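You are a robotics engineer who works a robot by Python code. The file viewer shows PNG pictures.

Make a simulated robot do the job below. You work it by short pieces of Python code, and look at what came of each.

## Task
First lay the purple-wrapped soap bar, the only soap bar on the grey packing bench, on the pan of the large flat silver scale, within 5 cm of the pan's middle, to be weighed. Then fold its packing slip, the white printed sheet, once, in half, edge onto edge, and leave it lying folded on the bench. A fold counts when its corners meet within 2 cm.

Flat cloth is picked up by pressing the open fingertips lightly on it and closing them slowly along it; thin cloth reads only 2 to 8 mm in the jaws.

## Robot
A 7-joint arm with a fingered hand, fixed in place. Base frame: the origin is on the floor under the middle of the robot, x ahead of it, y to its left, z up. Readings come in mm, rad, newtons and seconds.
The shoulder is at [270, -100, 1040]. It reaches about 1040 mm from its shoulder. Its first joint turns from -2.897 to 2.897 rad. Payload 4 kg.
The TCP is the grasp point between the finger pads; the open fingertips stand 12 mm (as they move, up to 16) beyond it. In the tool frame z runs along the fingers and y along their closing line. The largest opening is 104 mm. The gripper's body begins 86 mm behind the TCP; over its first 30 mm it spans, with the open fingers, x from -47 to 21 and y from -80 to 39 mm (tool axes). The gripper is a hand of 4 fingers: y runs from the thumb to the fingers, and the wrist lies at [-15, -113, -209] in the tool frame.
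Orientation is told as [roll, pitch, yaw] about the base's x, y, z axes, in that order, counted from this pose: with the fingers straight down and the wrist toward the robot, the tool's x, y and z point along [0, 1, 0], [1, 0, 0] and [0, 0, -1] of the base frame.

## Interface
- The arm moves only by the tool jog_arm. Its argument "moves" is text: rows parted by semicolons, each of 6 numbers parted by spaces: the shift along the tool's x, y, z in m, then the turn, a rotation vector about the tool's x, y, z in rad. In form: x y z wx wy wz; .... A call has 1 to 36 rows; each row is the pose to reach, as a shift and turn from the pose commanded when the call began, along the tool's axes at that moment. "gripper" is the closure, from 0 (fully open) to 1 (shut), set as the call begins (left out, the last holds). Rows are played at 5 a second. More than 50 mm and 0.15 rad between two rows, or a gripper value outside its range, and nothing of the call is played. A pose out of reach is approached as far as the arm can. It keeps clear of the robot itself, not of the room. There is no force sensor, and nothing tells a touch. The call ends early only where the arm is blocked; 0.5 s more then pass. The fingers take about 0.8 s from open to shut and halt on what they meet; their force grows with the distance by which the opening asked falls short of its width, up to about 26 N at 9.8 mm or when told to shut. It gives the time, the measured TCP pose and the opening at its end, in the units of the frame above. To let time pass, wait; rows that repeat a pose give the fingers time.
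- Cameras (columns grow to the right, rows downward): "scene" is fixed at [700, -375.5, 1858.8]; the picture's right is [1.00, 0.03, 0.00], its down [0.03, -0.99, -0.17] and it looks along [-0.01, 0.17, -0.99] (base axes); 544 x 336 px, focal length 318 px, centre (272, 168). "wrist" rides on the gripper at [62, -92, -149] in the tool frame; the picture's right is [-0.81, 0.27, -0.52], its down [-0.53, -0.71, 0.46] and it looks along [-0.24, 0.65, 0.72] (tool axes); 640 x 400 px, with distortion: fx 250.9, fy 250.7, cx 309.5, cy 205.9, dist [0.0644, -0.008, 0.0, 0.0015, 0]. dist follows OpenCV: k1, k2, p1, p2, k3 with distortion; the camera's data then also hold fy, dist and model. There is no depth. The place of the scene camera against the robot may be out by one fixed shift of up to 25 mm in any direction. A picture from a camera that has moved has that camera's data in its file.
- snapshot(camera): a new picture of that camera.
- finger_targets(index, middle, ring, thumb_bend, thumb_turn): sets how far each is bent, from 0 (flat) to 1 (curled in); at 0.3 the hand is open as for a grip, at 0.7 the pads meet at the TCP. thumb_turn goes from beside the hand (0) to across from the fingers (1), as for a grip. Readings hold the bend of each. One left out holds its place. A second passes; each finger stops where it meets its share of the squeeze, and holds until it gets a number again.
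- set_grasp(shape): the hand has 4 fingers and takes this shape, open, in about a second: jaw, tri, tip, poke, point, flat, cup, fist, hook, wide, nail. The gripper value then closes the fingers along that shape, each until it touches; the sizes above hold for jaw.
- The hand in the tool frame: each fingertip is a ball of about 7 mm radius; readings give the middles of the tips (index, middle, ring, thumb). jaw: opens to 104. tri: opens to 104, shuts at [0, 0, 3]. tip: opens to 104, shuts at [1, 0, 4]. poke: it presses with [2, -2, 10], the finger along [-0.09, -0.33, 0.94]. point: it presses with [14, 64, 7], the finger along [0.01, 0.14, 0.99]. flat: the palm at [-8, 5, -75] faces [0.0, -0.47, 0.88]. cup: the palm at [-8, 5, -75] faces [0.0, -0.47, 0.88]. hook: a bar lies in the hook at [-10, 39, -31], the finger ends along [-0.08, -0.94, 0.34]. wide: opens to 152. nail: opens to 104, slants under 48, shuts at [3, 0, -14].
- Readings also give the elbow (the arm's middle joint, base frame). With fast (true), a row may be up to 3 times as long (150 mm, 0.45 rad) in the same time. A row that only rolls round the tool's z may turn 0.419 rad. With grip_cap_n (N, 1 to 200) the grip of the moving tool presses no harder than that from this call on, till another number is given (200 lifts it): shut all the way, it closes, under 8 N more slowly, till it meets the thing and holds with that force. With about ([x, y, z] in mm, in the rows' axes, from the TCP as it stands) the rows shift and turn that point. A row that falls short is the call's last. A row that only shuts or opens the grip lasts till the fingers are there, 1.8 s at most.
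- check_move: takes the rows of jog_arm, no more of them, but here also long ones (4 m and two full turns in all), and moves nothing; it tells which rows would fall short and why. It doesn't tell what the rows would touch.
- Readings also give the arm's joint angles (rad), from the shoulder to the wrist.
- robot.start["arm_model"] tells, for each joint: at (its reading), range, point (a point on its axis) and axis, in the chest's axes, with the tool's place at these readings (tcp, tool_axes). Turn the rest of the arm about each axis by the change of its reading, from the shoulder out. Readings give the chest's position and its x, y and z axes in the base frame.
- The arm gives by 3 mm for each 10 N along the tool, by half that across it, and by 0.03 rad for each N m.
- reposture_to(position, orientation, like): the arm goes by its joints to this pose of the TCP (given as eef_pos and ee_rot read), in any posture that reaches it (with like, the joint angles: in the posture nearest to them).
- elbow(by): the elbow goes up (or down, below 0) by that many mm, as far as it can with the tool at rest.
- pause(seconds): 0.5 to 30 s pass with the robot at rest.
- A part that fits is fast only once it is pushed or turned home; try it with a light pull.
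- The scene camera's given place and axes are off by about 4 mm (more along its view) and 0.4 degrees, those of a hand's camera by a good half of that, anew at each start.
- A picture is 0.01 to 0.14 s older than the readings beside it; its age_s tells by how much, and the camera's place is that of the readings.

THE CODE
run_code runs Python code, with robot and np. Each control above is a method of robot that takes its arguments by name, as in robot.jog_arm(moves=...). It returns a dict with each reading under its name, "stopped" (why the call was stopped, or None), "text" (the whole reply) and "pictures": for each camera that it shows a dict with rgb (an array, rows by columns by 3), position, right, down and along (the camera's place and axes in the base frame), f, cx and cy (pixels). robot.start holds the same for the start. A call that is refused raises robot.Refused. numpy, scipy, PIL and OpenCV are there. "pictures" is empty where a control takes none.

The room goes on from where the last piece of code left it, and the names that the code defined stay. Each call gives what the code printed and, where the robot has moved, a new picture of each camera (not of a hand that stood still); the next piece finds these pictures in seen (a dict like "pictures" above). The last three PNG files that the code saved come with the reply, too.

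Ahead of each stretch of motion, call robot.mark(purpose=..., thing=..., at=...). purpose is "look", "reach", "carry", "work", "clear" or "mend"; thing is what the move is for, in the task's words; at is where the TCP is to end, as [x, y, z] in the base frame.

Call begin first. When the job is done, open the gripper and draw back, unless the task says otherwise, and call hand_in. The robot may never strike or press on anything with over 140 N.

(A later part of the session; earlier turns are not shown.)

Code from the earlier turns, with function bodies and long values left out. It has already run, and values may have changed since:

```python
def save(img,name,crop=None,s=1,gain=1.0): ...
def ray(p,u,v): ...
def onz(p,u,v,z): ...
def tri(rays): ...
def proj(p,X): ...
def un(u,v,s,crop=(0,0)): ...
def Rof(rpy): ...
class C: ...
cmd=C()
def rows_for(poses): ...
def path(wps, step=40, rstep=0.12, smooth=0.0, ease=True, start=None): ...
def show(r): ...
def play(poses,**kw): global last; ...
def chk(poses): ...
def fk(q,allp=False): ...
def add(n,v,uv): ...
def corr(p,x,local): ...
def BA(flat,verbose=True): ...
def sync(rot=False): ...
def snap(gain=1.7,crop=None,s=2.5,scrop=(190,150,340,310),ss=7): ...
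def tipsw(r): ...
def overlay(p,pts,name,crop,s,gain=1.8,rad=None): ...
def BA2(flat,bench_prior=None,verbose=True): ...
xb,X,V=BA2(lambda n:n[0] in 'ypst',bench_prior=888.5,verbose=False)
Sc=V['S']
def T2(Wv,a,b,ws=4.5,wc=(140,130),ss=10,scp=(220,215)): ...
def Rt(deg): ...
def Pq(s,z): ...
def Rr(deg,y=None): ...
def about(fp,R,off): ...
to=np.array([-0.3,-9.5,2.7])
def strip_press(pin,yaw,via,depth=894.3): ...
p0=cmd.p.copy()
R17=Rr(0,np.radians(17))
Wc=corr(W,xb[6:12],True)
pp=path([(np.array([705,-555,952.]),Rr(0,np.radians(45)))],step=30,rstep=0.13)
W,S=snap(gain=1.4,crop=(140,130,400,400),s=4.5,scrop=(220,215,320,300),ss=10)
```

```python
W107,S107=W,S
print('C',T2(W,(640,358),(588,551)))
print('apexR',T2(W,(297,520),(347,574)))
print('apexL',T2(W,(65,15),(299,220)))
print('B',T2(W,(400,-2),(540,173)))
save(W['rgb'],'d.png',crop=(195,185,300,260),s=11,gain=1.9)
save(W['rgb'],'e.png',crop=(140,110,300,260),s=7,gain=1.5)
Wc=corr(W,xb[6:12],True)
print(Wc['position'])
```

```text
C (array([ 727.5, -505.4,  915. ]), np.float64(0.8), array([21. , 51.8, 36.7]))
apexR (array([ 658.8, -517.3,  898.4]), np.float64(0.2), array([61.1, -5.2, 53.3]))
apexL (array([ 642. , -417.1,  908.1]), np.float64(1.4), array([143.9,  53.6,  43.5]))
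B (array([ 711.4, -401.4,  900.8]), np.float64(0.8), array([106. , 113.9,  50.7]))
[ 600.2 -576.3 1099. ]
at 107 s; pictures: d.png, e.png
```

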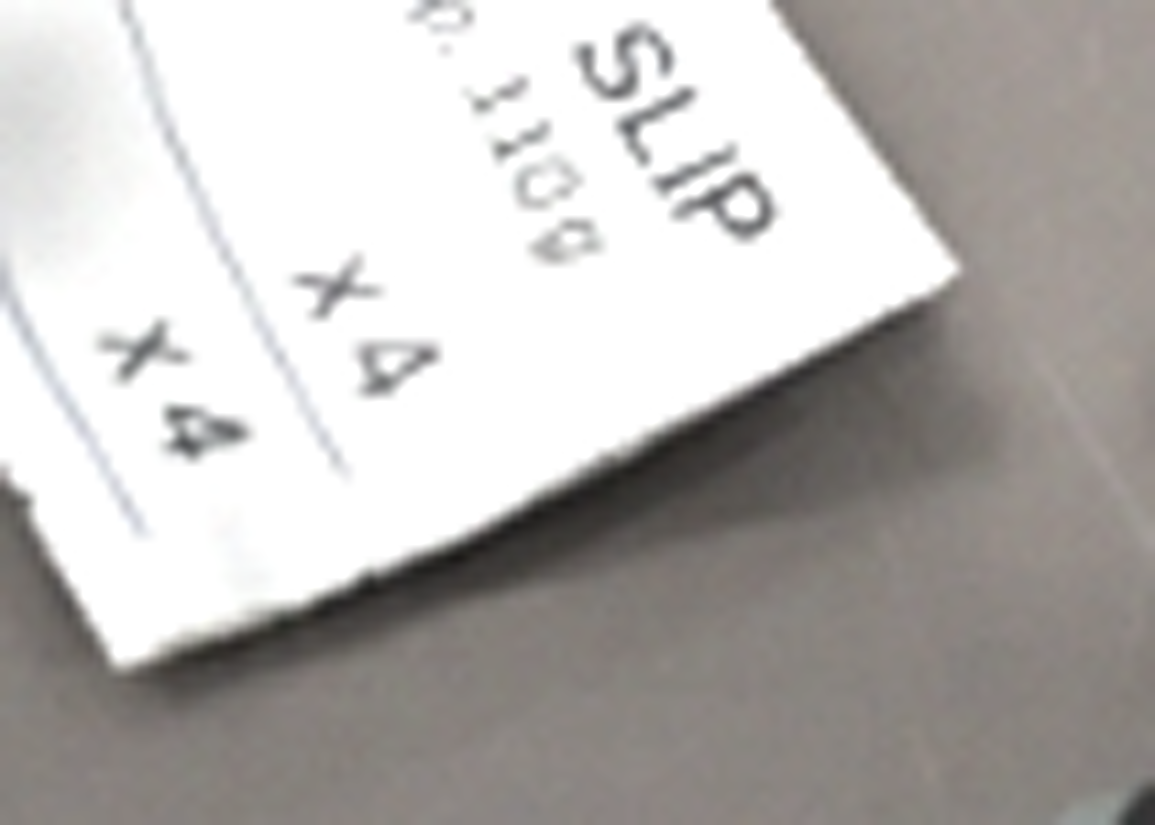

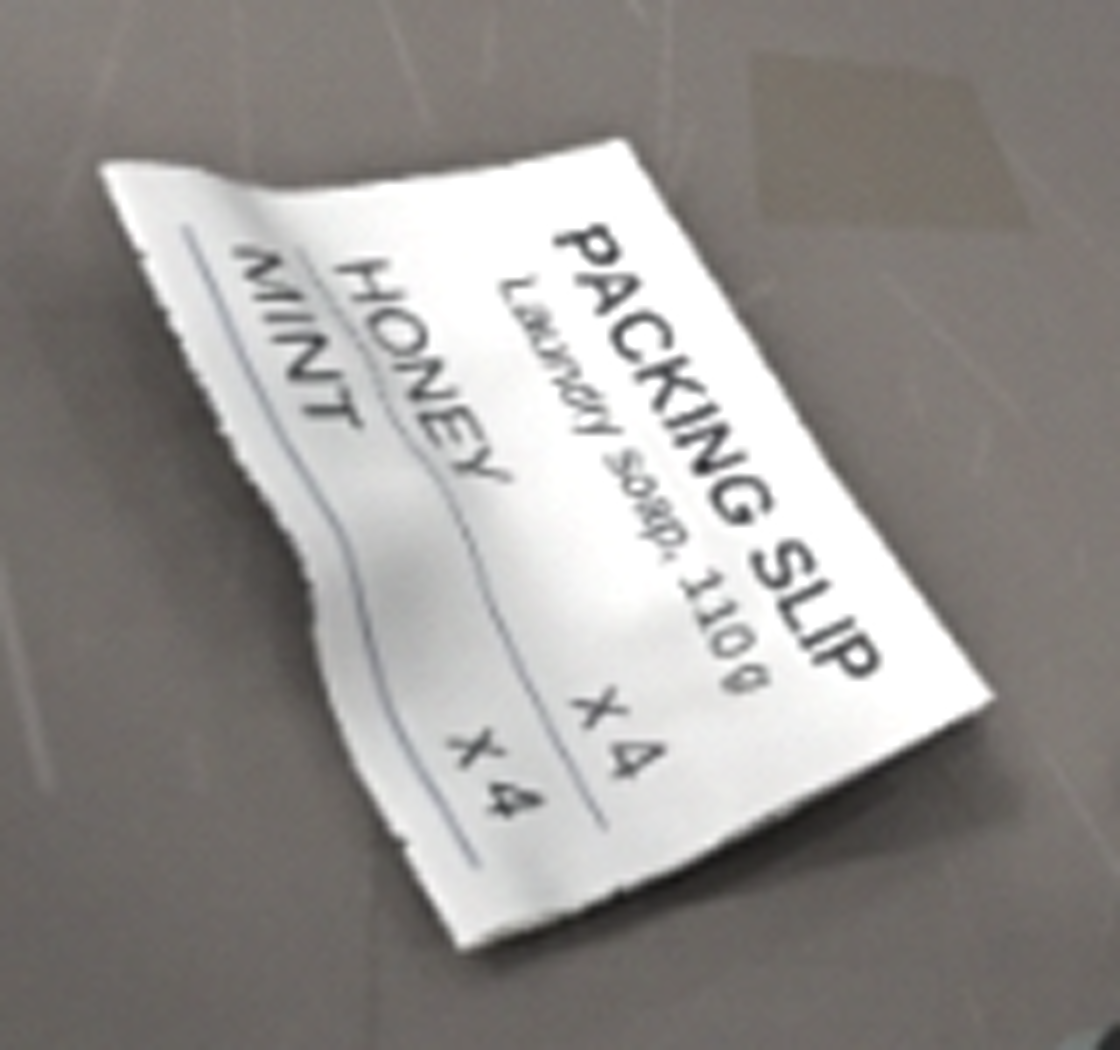

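```python
print(to)
# how far below C could the hidden lower corner be without showing?
Cc=np.array([727.5,-505.4,915.]);aR=np.array([658.8,-517.3,898.4])
for lat in (2,3,4):
  for dz in (8,12,16,20):
    D=Cc+np.array([0.98,0.17,0])*(0.2*dz)+np.array([-0.17,0.98,0])*lat-[0,0,dz]
    c=Wc['position']; Dp=c+(D-c)*(Cc[2]-c[2])/(D[2]-c[2]); m=aR+(Cc-aR)*0.5-[0,0,3]; mp=c+(m-c)*(Cc[2]-c[2])/(m[2]-c[2])
    e=(Cc-mp)[:2];e/=np.linalg.norm(e); n=np.array([e[1],-e[0]])
    print(lat,dz,'outward of top edge',round(float((Dp-Cc)[:2]@n),1),end=' | ')
  print()
y12=np.radians(12)
pp=strip_press([650.8,-430],y12,[(np.array([676,-470,948.]),Rr(-12,np.radians(22)))])
chk(pp); print(len(pp)); print(np.round([p for p,_ in pp],1))
```

```text
[-0.3 -9.5  2.7]
2 8 outward of top edge -0.2 | 2 12 outward of top edge 0.7 | 2 16 outward of top edge 1.5 | 2 20 outward of top edge 2.2 | 
3 8 outward of top edge -1.1 | 3 12 outward of top edge -0.3 | 3 16 outward of top edge 0.5 | 3 20 outward of top edge 1.3 | 
4 8 outward of top edge -2.1 | 4 12 outward of top edge -1.2 | 4 16 outward of top edge -0.4 | 4 20 outward of top edge 0.4 | 
every row is in reach
fingertips at the last pose, as now bent (base frame): [[699.0, -414.0, 891.0], [703.0, -431.0, 891.0], [660.0, -454.0, 952.0], [651.0, -431.0, 893.0]]
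16
[[ 701.9 -546.   951.6]
 [ 695.4 -527.   950.7]
 [ 687.8 -504.6  949.6]
 [ 680.1 -482.3  948.3]
 [ 672.  -460.7  944.1]
 [ 663.6 -440.6  936.3]
 [ 658.5 -428.4  925.6]
 [ 658.4 -428.1  916.4]
 [ 658.4 -428.1  908.4]
 [ 658.4 -428.1  903.9]
 [ 658.6 -428.   901.6]
 [ 659.  -427.9  900.4]
 [ 659.4 -427.9  899.3]
 [ 659.8 -427.8  898.1]
 [ 660.  -427.7  897.2]
 [ 660.1 -427.7  896.8]]
at 107 s; pictures: scene, wrist
```

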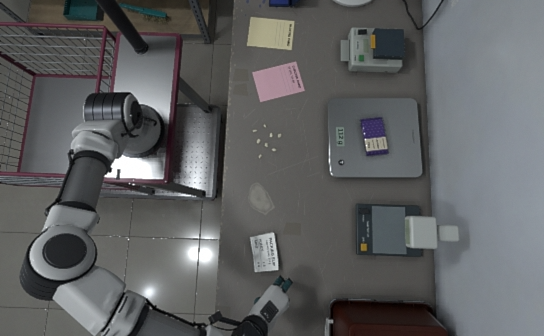

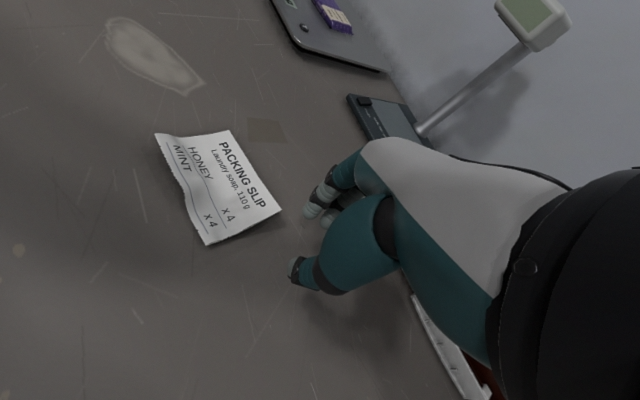

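```python
robot.mark(purpose='work',thing='packing slip',at=[660,-428,897])
play(pp)
W,S=snap(gain=1.4,crop=(140,130,400,400),s=4.5,scrop=(220,215,320,300),ss=10)
```

```text
t 110.6 pos [661.6, -428.7, 899.6] rot [-0.001, 0.008, 0.212] w 33.8 stop None | cmd [ 660.1 -427.7  896.8] err [ 1.5 -1.   2.8]
   bend [0.44, 0.44, 0.95, 0.7, 1.0] tips [[6.0, 39.9, 3.5], [-11.5, 41.1, 2.7], [-25.6, -7.1, -54.9], [0.3, -8.0, 3.0]] q [-1.532, -0.632, -2.255, 2.103, 0.297, 0.307, -1.388] elbow [290.7, -371.2, 1367.2]
at 111 s; pictures: scene, wrist, c.png, b.png
```

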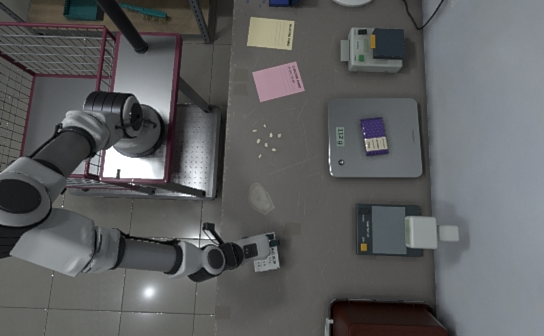

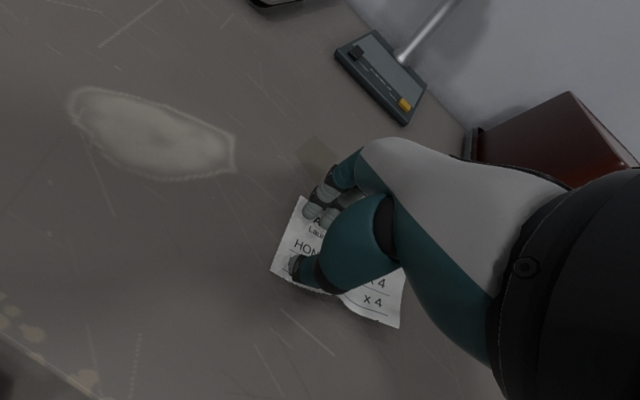

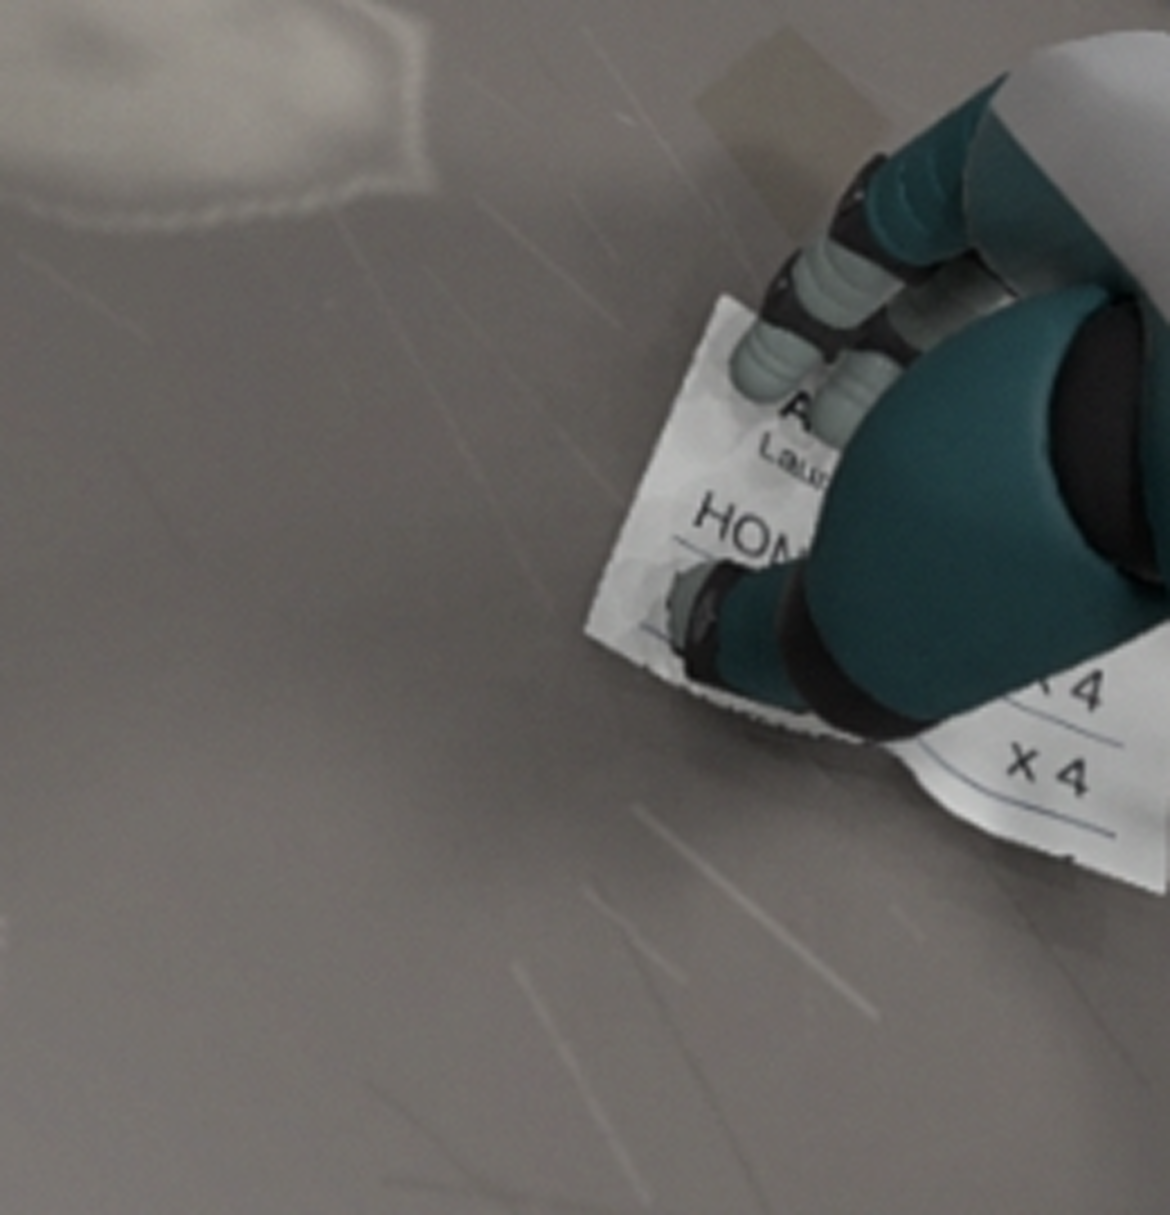

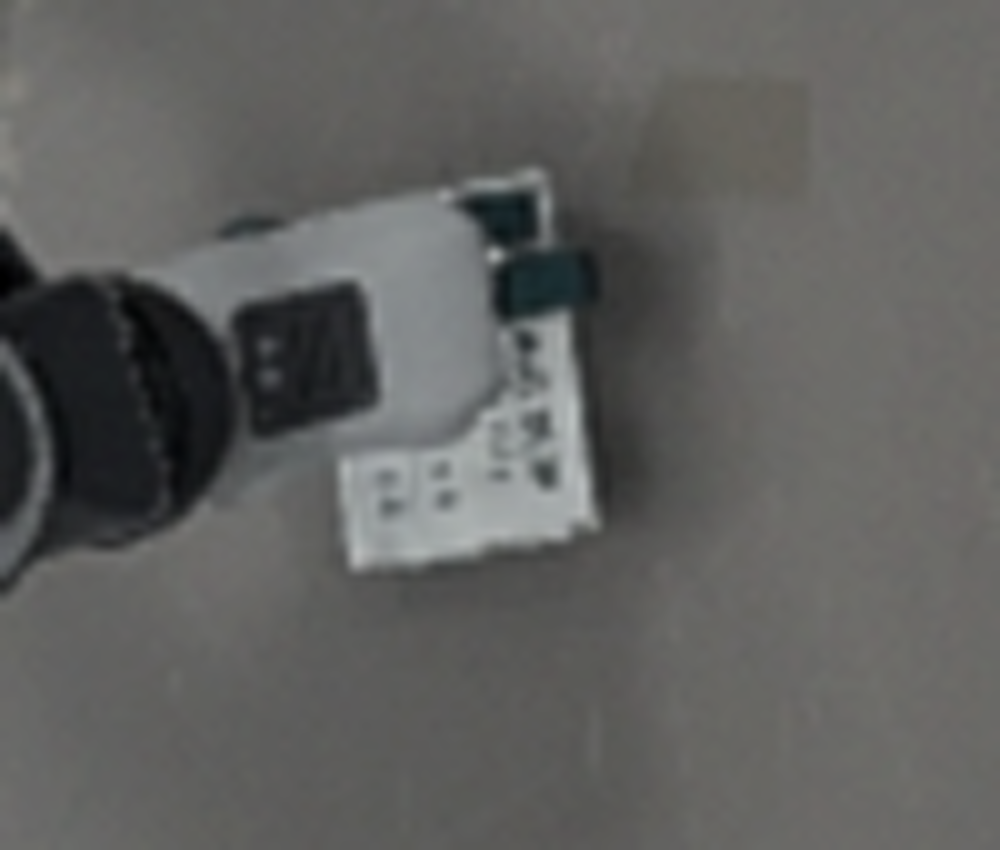

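```python
last=robot.pause(seconds=1.0)
robot.mark(purpose='clear',thing='packing slip',at=[668,-445,952])
p0=cmd.p.copy()
pp=[(p0+[0,0,5],cmd.R),(p0+[0,0,14],cmd.R),(p0+[0,0,28],cmd.R),(p0+[2,-5,44],Rr(0.5,np.radians(14))),(np.array([668,-445,952.]),R17)]
play(pp)
W,S=snap(gain=1.4,crop=(140,130,400,400),s=4.5,scrop=(220,215,320,300),ss=10)
```

```text
t 113.1 pos [668.2, -446.0, 952.5] rot [-0.004, 0.006, 0.295] w 36.6 stop None | cmd [ 668. -445.  952.] err [ 0.2 -1.   0.5]
   bend [0.44, 0.44, 0.95, 0.69, 1.0] tips [[5.8, 41.5, 4.1], [-11.0, 41.1, 4.4], [-25.6, -7.1, -54.9], [0.0, -11.1, 2.5]] q [-1.506, -0.581, -2.218, 1.991, 0.26, 0.503, -1.374] elbow [285.5, -356.8, 1380.5]
at 113 s; pictures: scene, wrist, c.png, b.png
```

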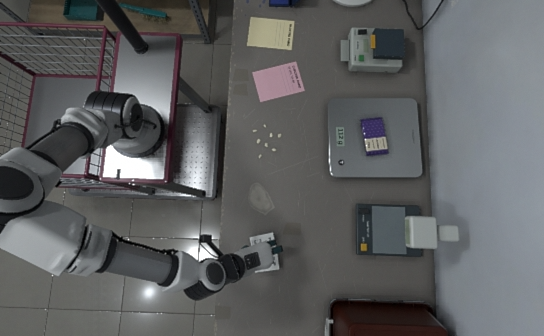

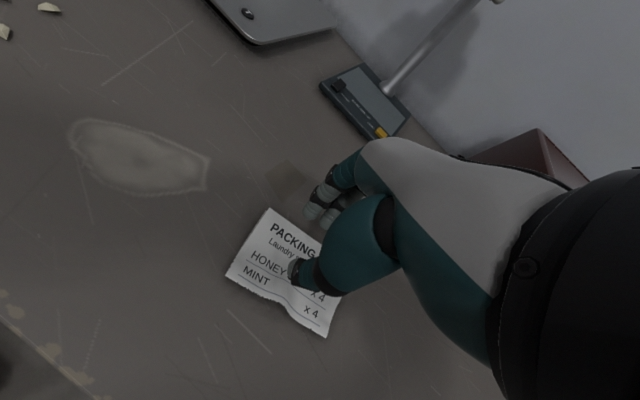

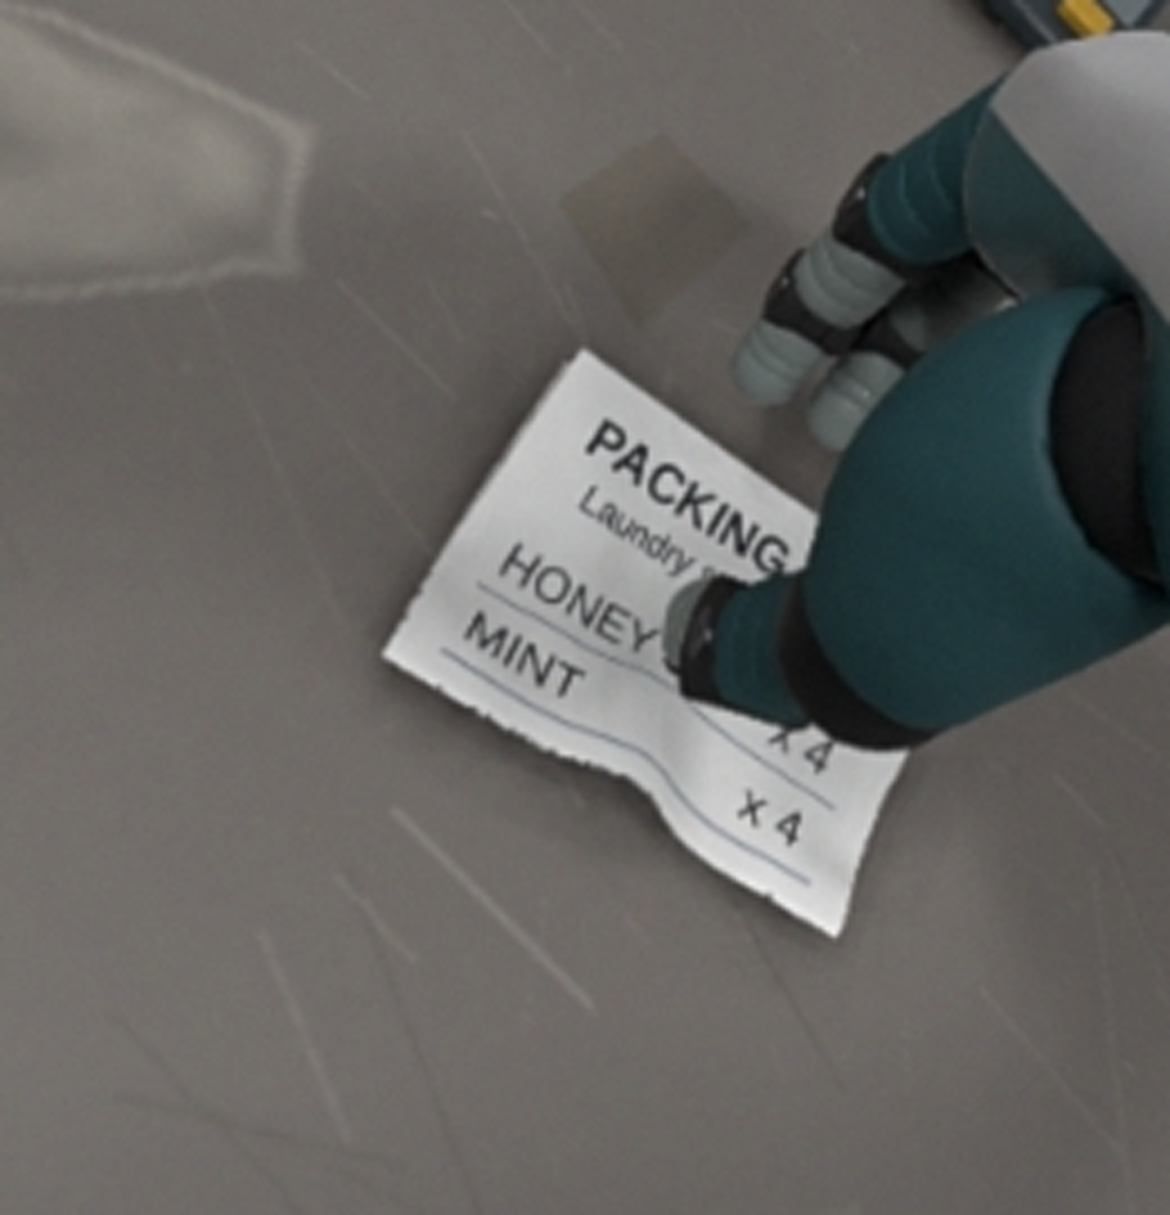

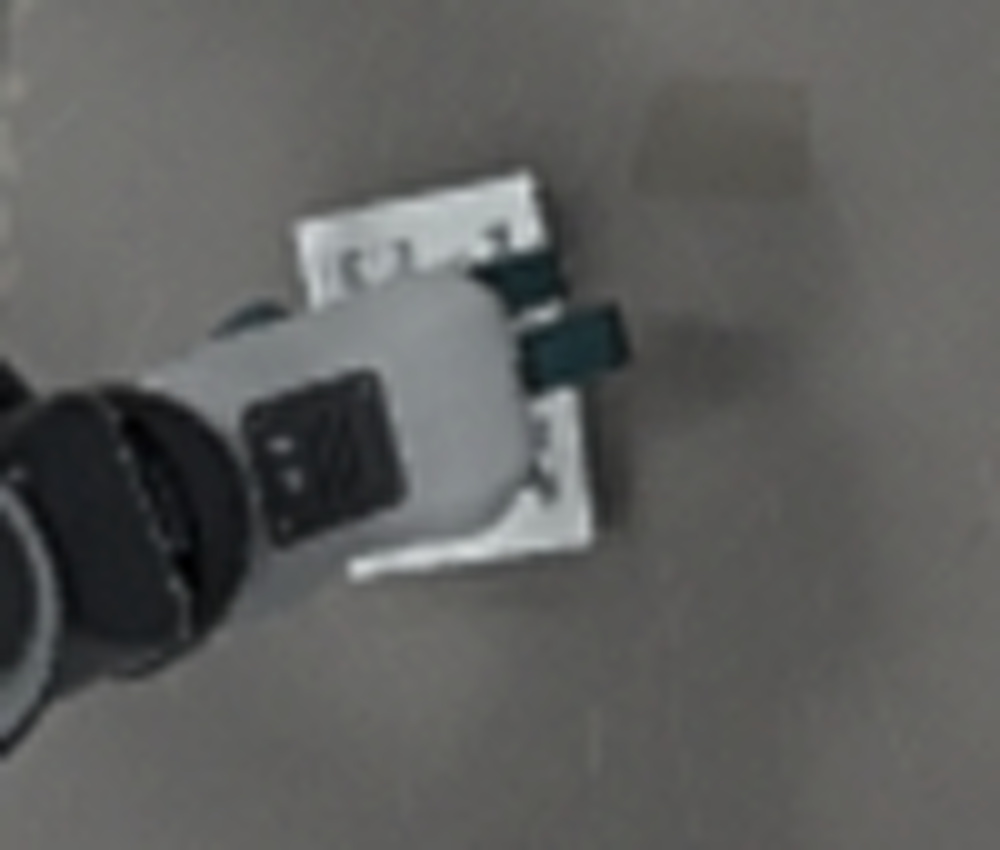

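```python
W113,S113=W,S
print('B',T2(W,(584,347),(531,171)))
print('apexL',T2(W,(382,656),(296,222)))
print('apexR',T2(W,(837,939),(350,580)))
Wc=corr(W,xb[6:12],True)
for z in (889,893,897): print('A',np.round(onz(Wc,*un(565,362,4.5,(140,130)),z),1))
save(W['rgb'],'d.png',crop=(240,195,300,255),s=14,gain=1.6)
cam_t=np.array([62,-92,-149.])
for p,pi,yw_ in (((720,-600,960),0,70),((720,-610,965),-15,75),((715,-600,975),-20,80),((720,-620,980),-25,85),((700,-620,980),-20,70)):
    R=Rr(pi,np.radians(yw_)); c=np.array(p)+R@cam_t
    print(p,pi,yw_,'cam',np.round(c), 'view to C',np.round(np.array([728,-505,915])-c))
    chk(path([(np.array(p,float),R)],step=35,rstep=0.13))
```

```text
B (array([ 708.1, -400.2,  906.6]), np.float64(0.1), array([32.4, 51.7, 45.4]))
apexL (array([ 638.8, -417.3,  894.5]), np.float64(0.7), array([ 36.3, -19.4,  58. ]))
apexR (array([ 660.2, -518.1,  895.5]), np.float64(1.4), array([-66.5, -28.3,  57.5]))
A [ 714.3 -398.6  889. ]
A [ 711.5 -398.9  893. ]
A [ 708.7 -399.2  897. ]
(720, -600, 960) 0 70 cam [ 630. -665. 1109.] view to C [  98.  160. -194.]
every row is in reach
fingertips at the last pose, as now bent (base frame): [[729.0, -560.0, 956.0], [745.0, -566.0, 956.0], [741.0, -616.0, 1015.0], [716.0, -611.0, 957.0]]
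(720, -610, 965) -15 75 cam [ 627. -717. 1085.] view to C [ 101.  212. -170.]
every row is in reach
fingertips at the last pose, as now bent (base frame): [[725.0, -570.0, 972.0], [741.0, -574.0, 972.0], [739.0, -637.0, 1017.0], [718.0, -620.0, 960.0]]
(715, -600, 975) -20 80 cam [ 630. -725. 1084.] view to C [  98.  220. -169.]
would fall short: row 11 (row 11: joint 6 at its end (1 is at the shoulder); short by 7.0 mm and 0.052 rad; no clear posture reaches the last pose from here; it does with the tool turned by [-0.524, 0.087, 0.0] rad about the base axes)
fingertips at the last pose, as now bent (base frame): [[716.0, -560.0, 985.0], [733.0, -563.0, 985.0], [735.0, -630.0, 1025.0], [714.0, -610.0, 969.0]]
(720, -620, 980) -25 85 cam [ 645. -760. 1076.] view to C [  83.  255. -161.]
would fall short: row 10, 11, 12 (row 10: joint 6 at its end (1 is at the shoulder); short by 6.0 mm and 0.035 rad; no clear posture reaches the last pose from here)
fingertips at the last pose, as now bent (base frame): [[718.0, -581.0, 994.0], [735.0, -583.0, 994.0], [743.0, -652.0, 1027.0], [719.0, -629.0, 973.0]]
(700, -620, 980) -20 70 cam [ 595. -728. 1089.] view to C [ 133.  223. -174.]
every row is in reach
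fingertips at the last pose, as now bent (base frame): [[708.0, -581.0, 990.0], [724.0, -587.0, 990.0], [715.0, -653.0, 1030.0], [697.0, -629.0, 974.0]]
at 113 s; pictures: scene, wrist, d.png
```

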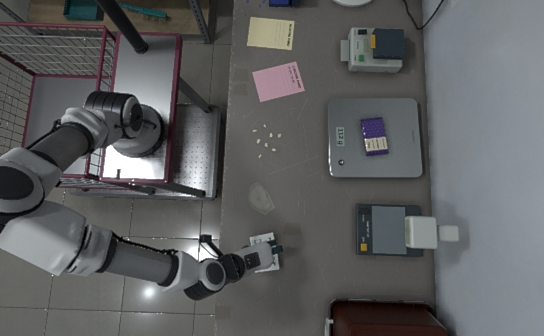

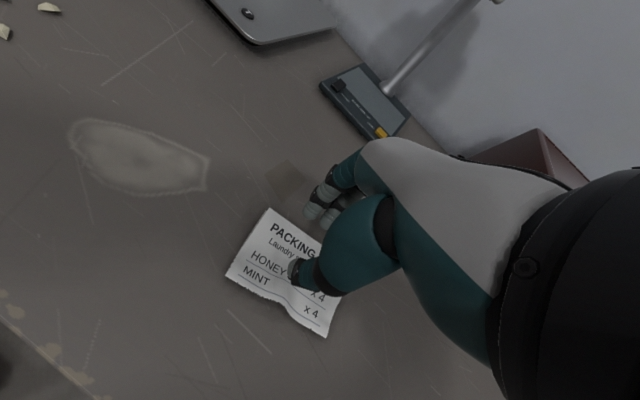

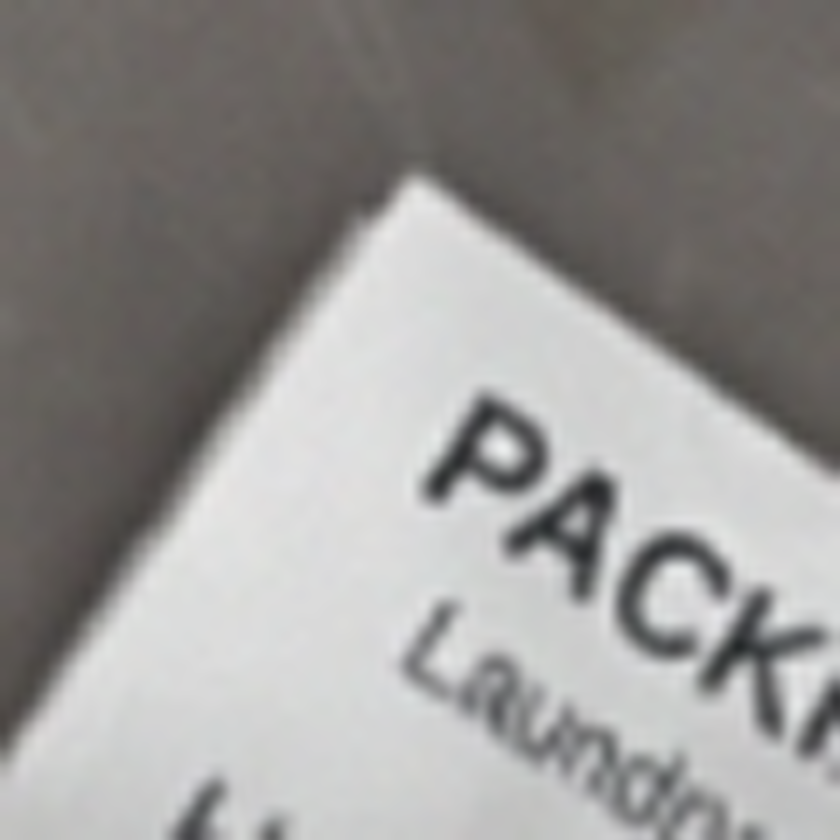

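```python
for px in ((100,399),(250,399),(400,399),(450,399)):
    print(px,np.round(onz(corr(W107,xb[6:12],True),*px,888.5)))
tgt=np.array([712,-595,968.])
pp=path([(np.array([680,-480,965.]),Rr(0,np.radians(27))),(tgt,Rr(-4,np.radians(66)))],step=35,rstep=0.13,smooth=0.8)
chk(pp)
robot.mark(purpose='clear',thing='packing slip',at=tgt.tolist())
play(pp,gripper=0)
W,S=snap(gain=1.4,crop=(120,70,380,340),s=4.5,scrop=(220,215,320,300),ss=10)
```

```text
(100, 399) [ 590. -585.  888.]
(250, 399) [ 663. -628.  888.]
(400, 399) [ 790. -698.  888.]
(450, 399) [ 853. -731.  888.]
every row is in reach
fingertips at the last pose, as now bent (base frame): [[724.0, -556.0, 967.0], [739.0, -563.0, 967.0], [731.0, -615.0, 1023.0], [708.0, -605.0, 965.0]]
t 115.2 pos [712.6, -595.6, 968.5] rot [0.0, -0.068, 1.146] w 98.3 stop None | cmd [ 712. -595.  968.] err [ 0.6 -0.6  0.5]
   bend [0.3, 0.3, 0.95, 0.34, 0.97] tips [[8.7, 59.2, 3.3], [-8.1, 58.6, 4.3], [-25.6, -7.1, -54.9], [0.4, -59.8, 0.7]] q [-1.772, -1.119, -2.154, 0.963, -0.166, 1.566, -1.81] elbow [379.9, -475.1, 1204.9]
at 115 s; pictures: scene, wrist, c.png, b.png
```

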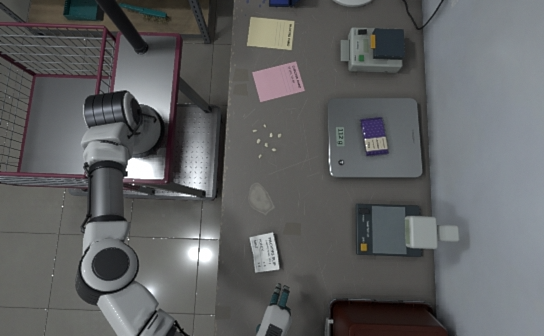

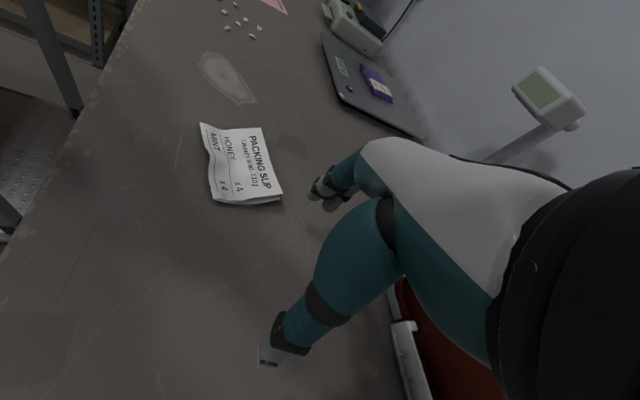

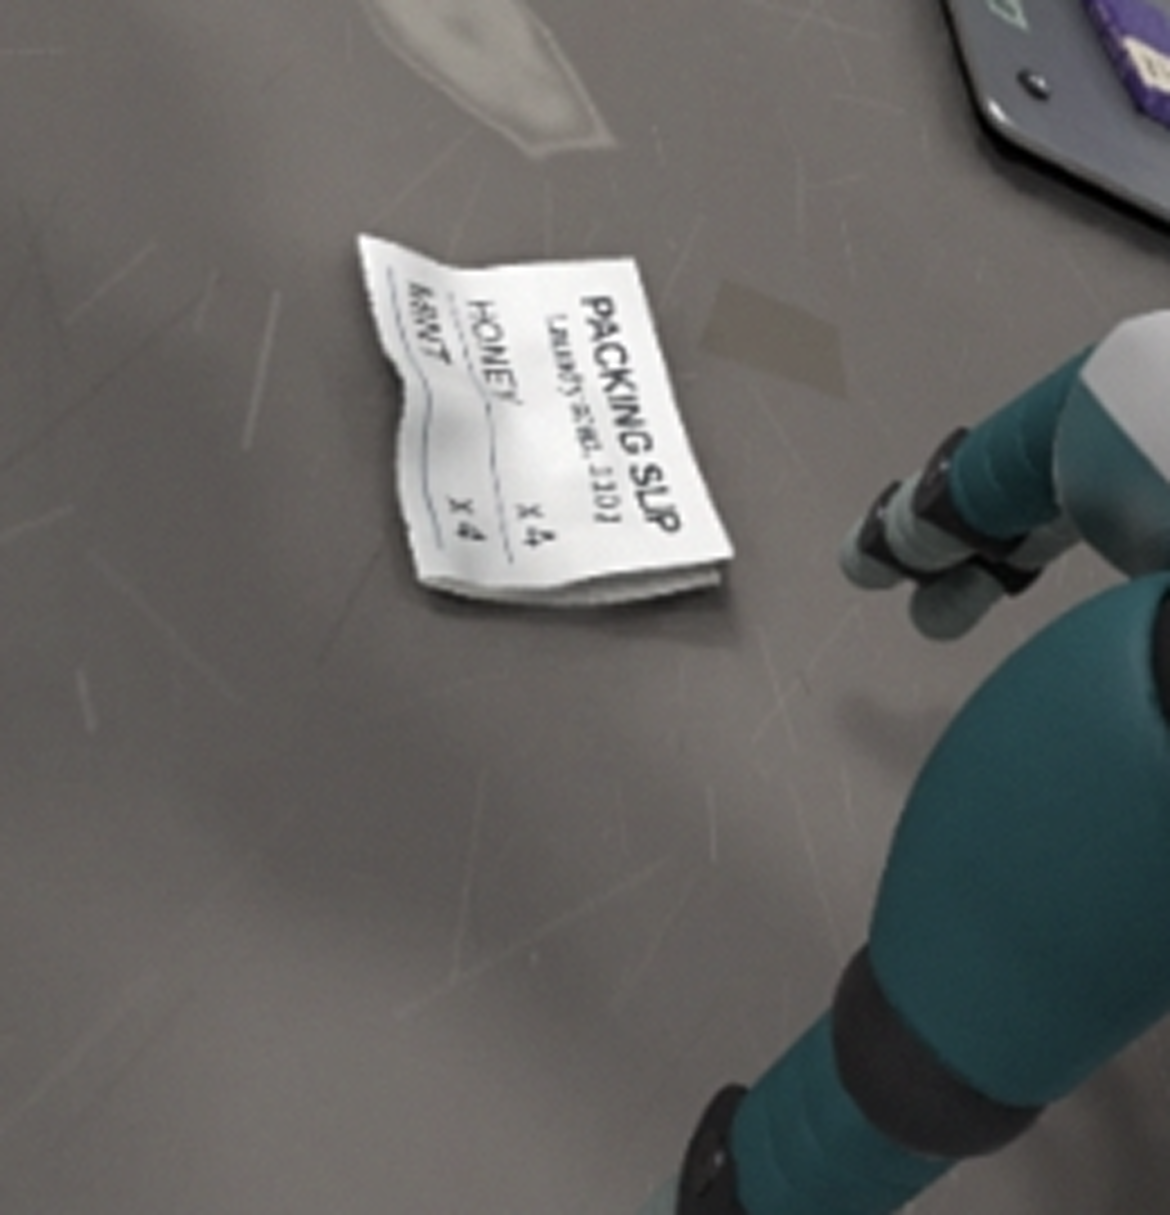

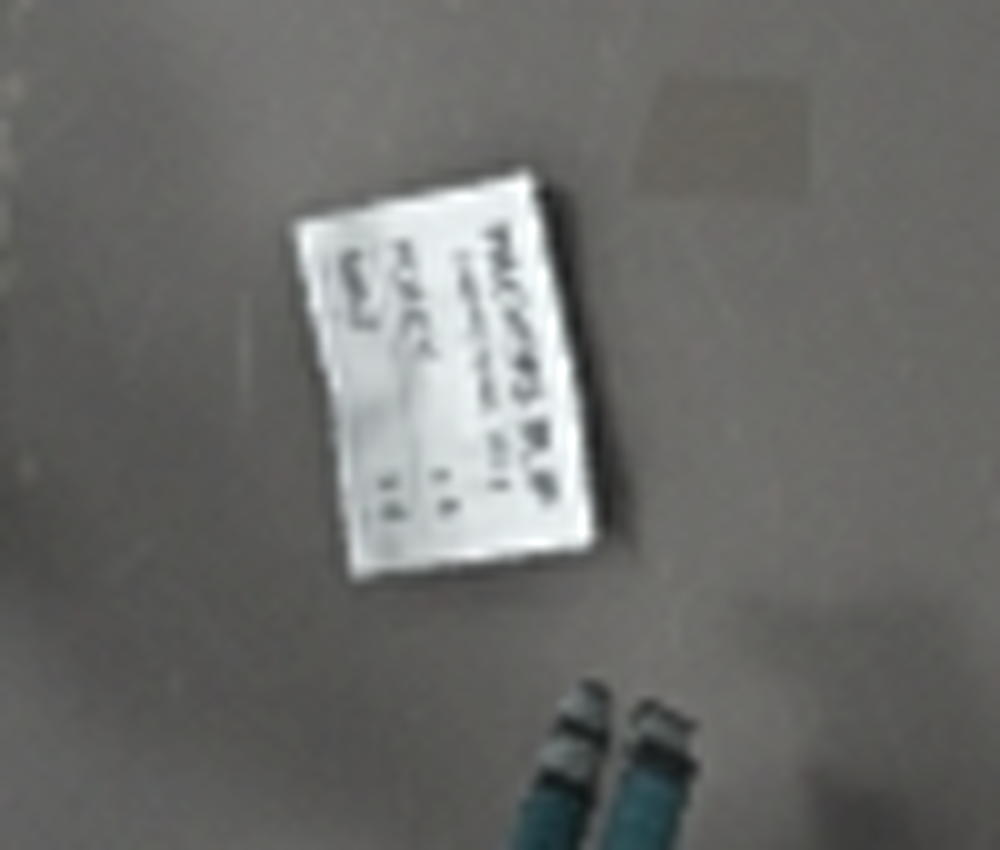

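```python
W115,S115=W,S
k=dict(wc=(120,70))
Cc=T2(W,(735,557),(595,546),**k);print('C',Cc)
print('B',T2(W,(634,258),(531,171),**k))
aR=T2(W,(418,581),(353,580),**k);print('apexR',aR)
print('apexL',T2(W,(359,233),(294,222),**k))
Wc=corr(W,xb[6:12],True)
for z in (895,900,903,906,909,912):
    D=onz(Wc,*un(721,584,4.5,(120,70)),z)
    print('D',np.round(D,1),'to C',round(np.linalg.norm(D-Cc[0]),1),'to apexR',round(np.linalg.norm(D-aR[0]),1),'scene px',np.round((np.array(proj(Sc,D)).ravel()-[220,215])*10))
print('C-apexR',np.linalg.norm(Cc[0]-aR[0]))
save(W['rgb'],'d.png',crop=(200,175,295,220),s=12,gain=1.6)
s0=robot.start['pictures']['scene']['rgb']
save(np.concatenate([s0[:,200:480],S['rgb'][:,200:480]],1),'e.png',s=2.6,gain=1.2)
```

```text
C (array([ 729. , -503.7,  917.6]), np.float64(1.1), array([23. , 86.8, 57. ]))
B (array([ 707.9, -400.2,  909.3]), np.float64(0.2), array([ 84.9, 171.7,  71. ]))
apexR (array([ 660.4, -518.2,  902. ]), np.float64(0.2), array([79.4, 44.4, 69.7]))
apexL (array([ 639. , -417.8,  899.4]), np.float64(0.4), array([140.3, 126.7,  77.9]))
D [ 736.2 -494.9  895. ] to C 25.3 to apexR 79.6 scene px [611. 498.]
D [ 733.4 -498.7  900. ] to C 18.8 to apexR 75.6 scene px [602. 513.]
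D [ 731.7 -501.   903. ] to C 15.1 to apexR 73.4 scene px [596. 523.]
D [ 730.1 -503.3  906. ] to C 11.6 to apexR 71.3 scene px [591. 532.]
D [ 728.4 -505.6  909. ] to C 8.8 to apexR 69.5 scene px [585. 542.]
D [ 726.8 -507.9  912. ] to C 7.3 to apexR 67.9 scene px [579. 552.]
C-apexR 71.76795867809489
at 115 s; pictures: d.png, e.png
```

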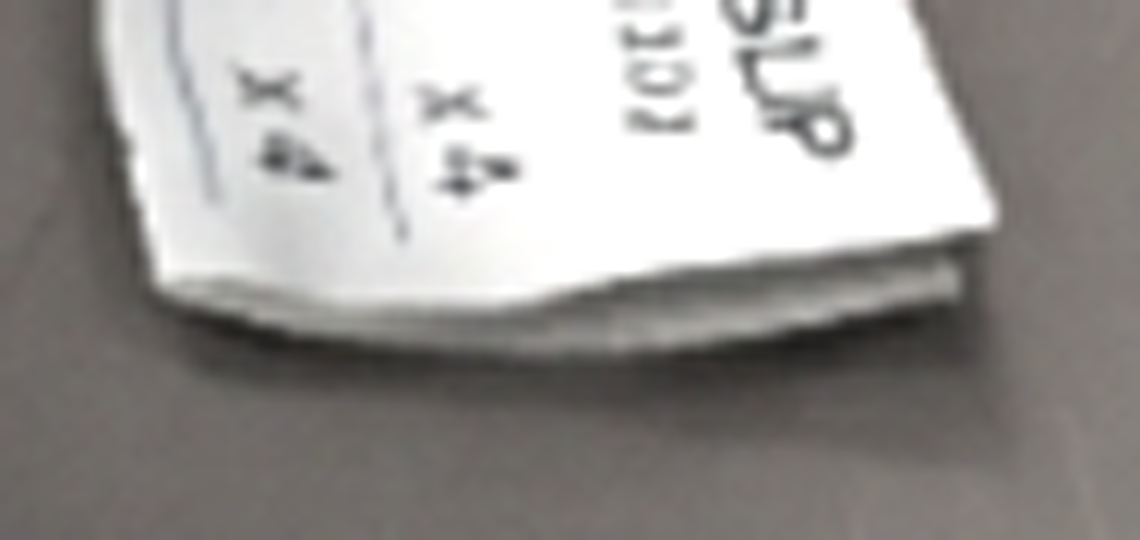

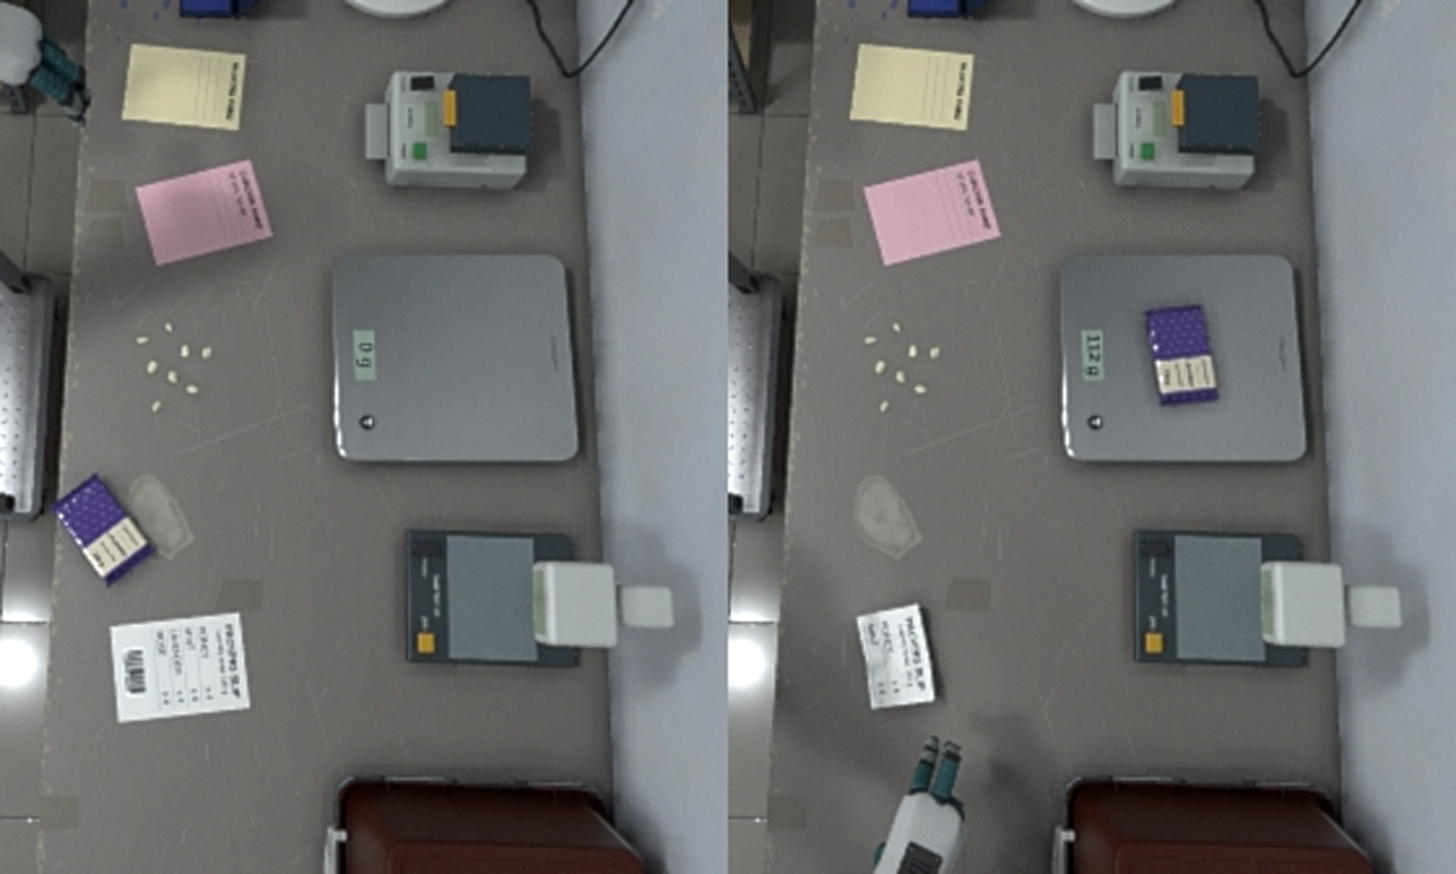

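```python
tgt=np.array([690,-585,1060.])
pp=path([(tgt,Rr(0,np.radians(55)))],step=35,rstep=0.13)
chk(pp)
robot.mark(purpose='clear',thing='packing slip',at=tgt.tolist())
play(pp)
W,S=snap(gain=1.4,crop=(150,130,350,320),s=5,scrop=(220,215,320,300),ss=10)
```

```text
every row is in reach
fingertips at the last pose, as now bent (base frame): [[717.0, -532.0, 1057.0], [731.0, -541.0, 1056.0], [707.0, -605.0, 1115.0], [656.0, -634.0, 1060.0]]
t 116.7 pos [692.5, -584.4, 1060.3] rot [0.003, 0.006, 0.954] w 98.3 stop None | cmd [ 690. -585. 1060.] err [2.5 0.6 0.3]
   bend [0.3, 0.3, 0.95, 0.34, 0.97] tips [[8.7, 59.2, 3.3], [-8.1, 58.6, 4.3], [-25.6, -7.1, -54.9], [0.4, -59.8, 0.7]] q [-1.682, -0.925, -2.128, 1.082, -0.108, 1.492, -1.618] elbow [345.2, -445.9, 1276.0]
at 117 s; pictures: scene, wrist, c.png, b.png
```

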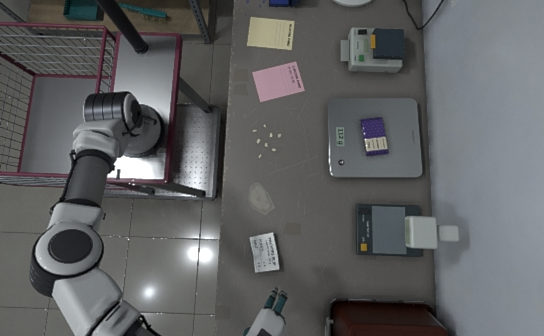

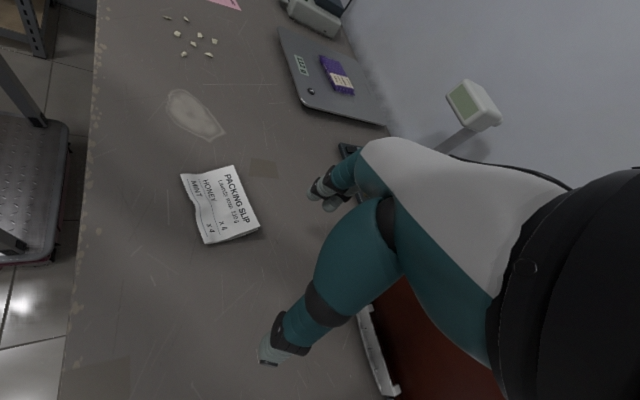

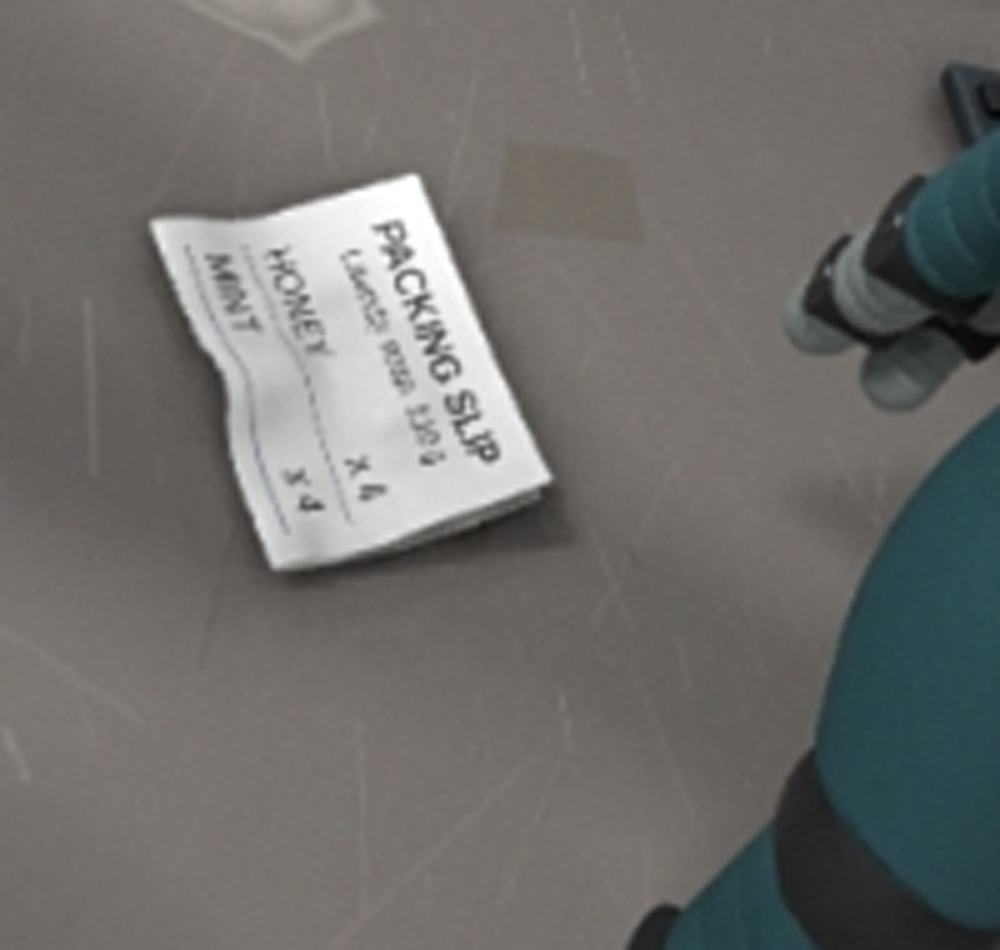

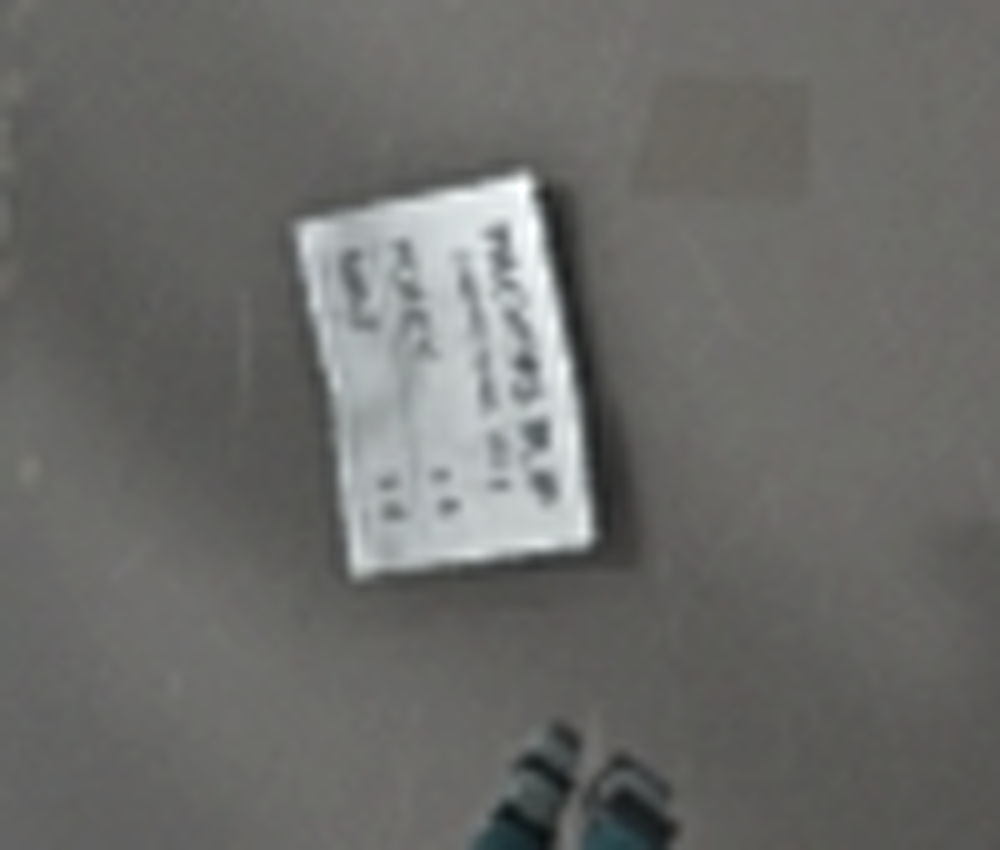

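Request:
hand_in()

```text
Handed in.
```

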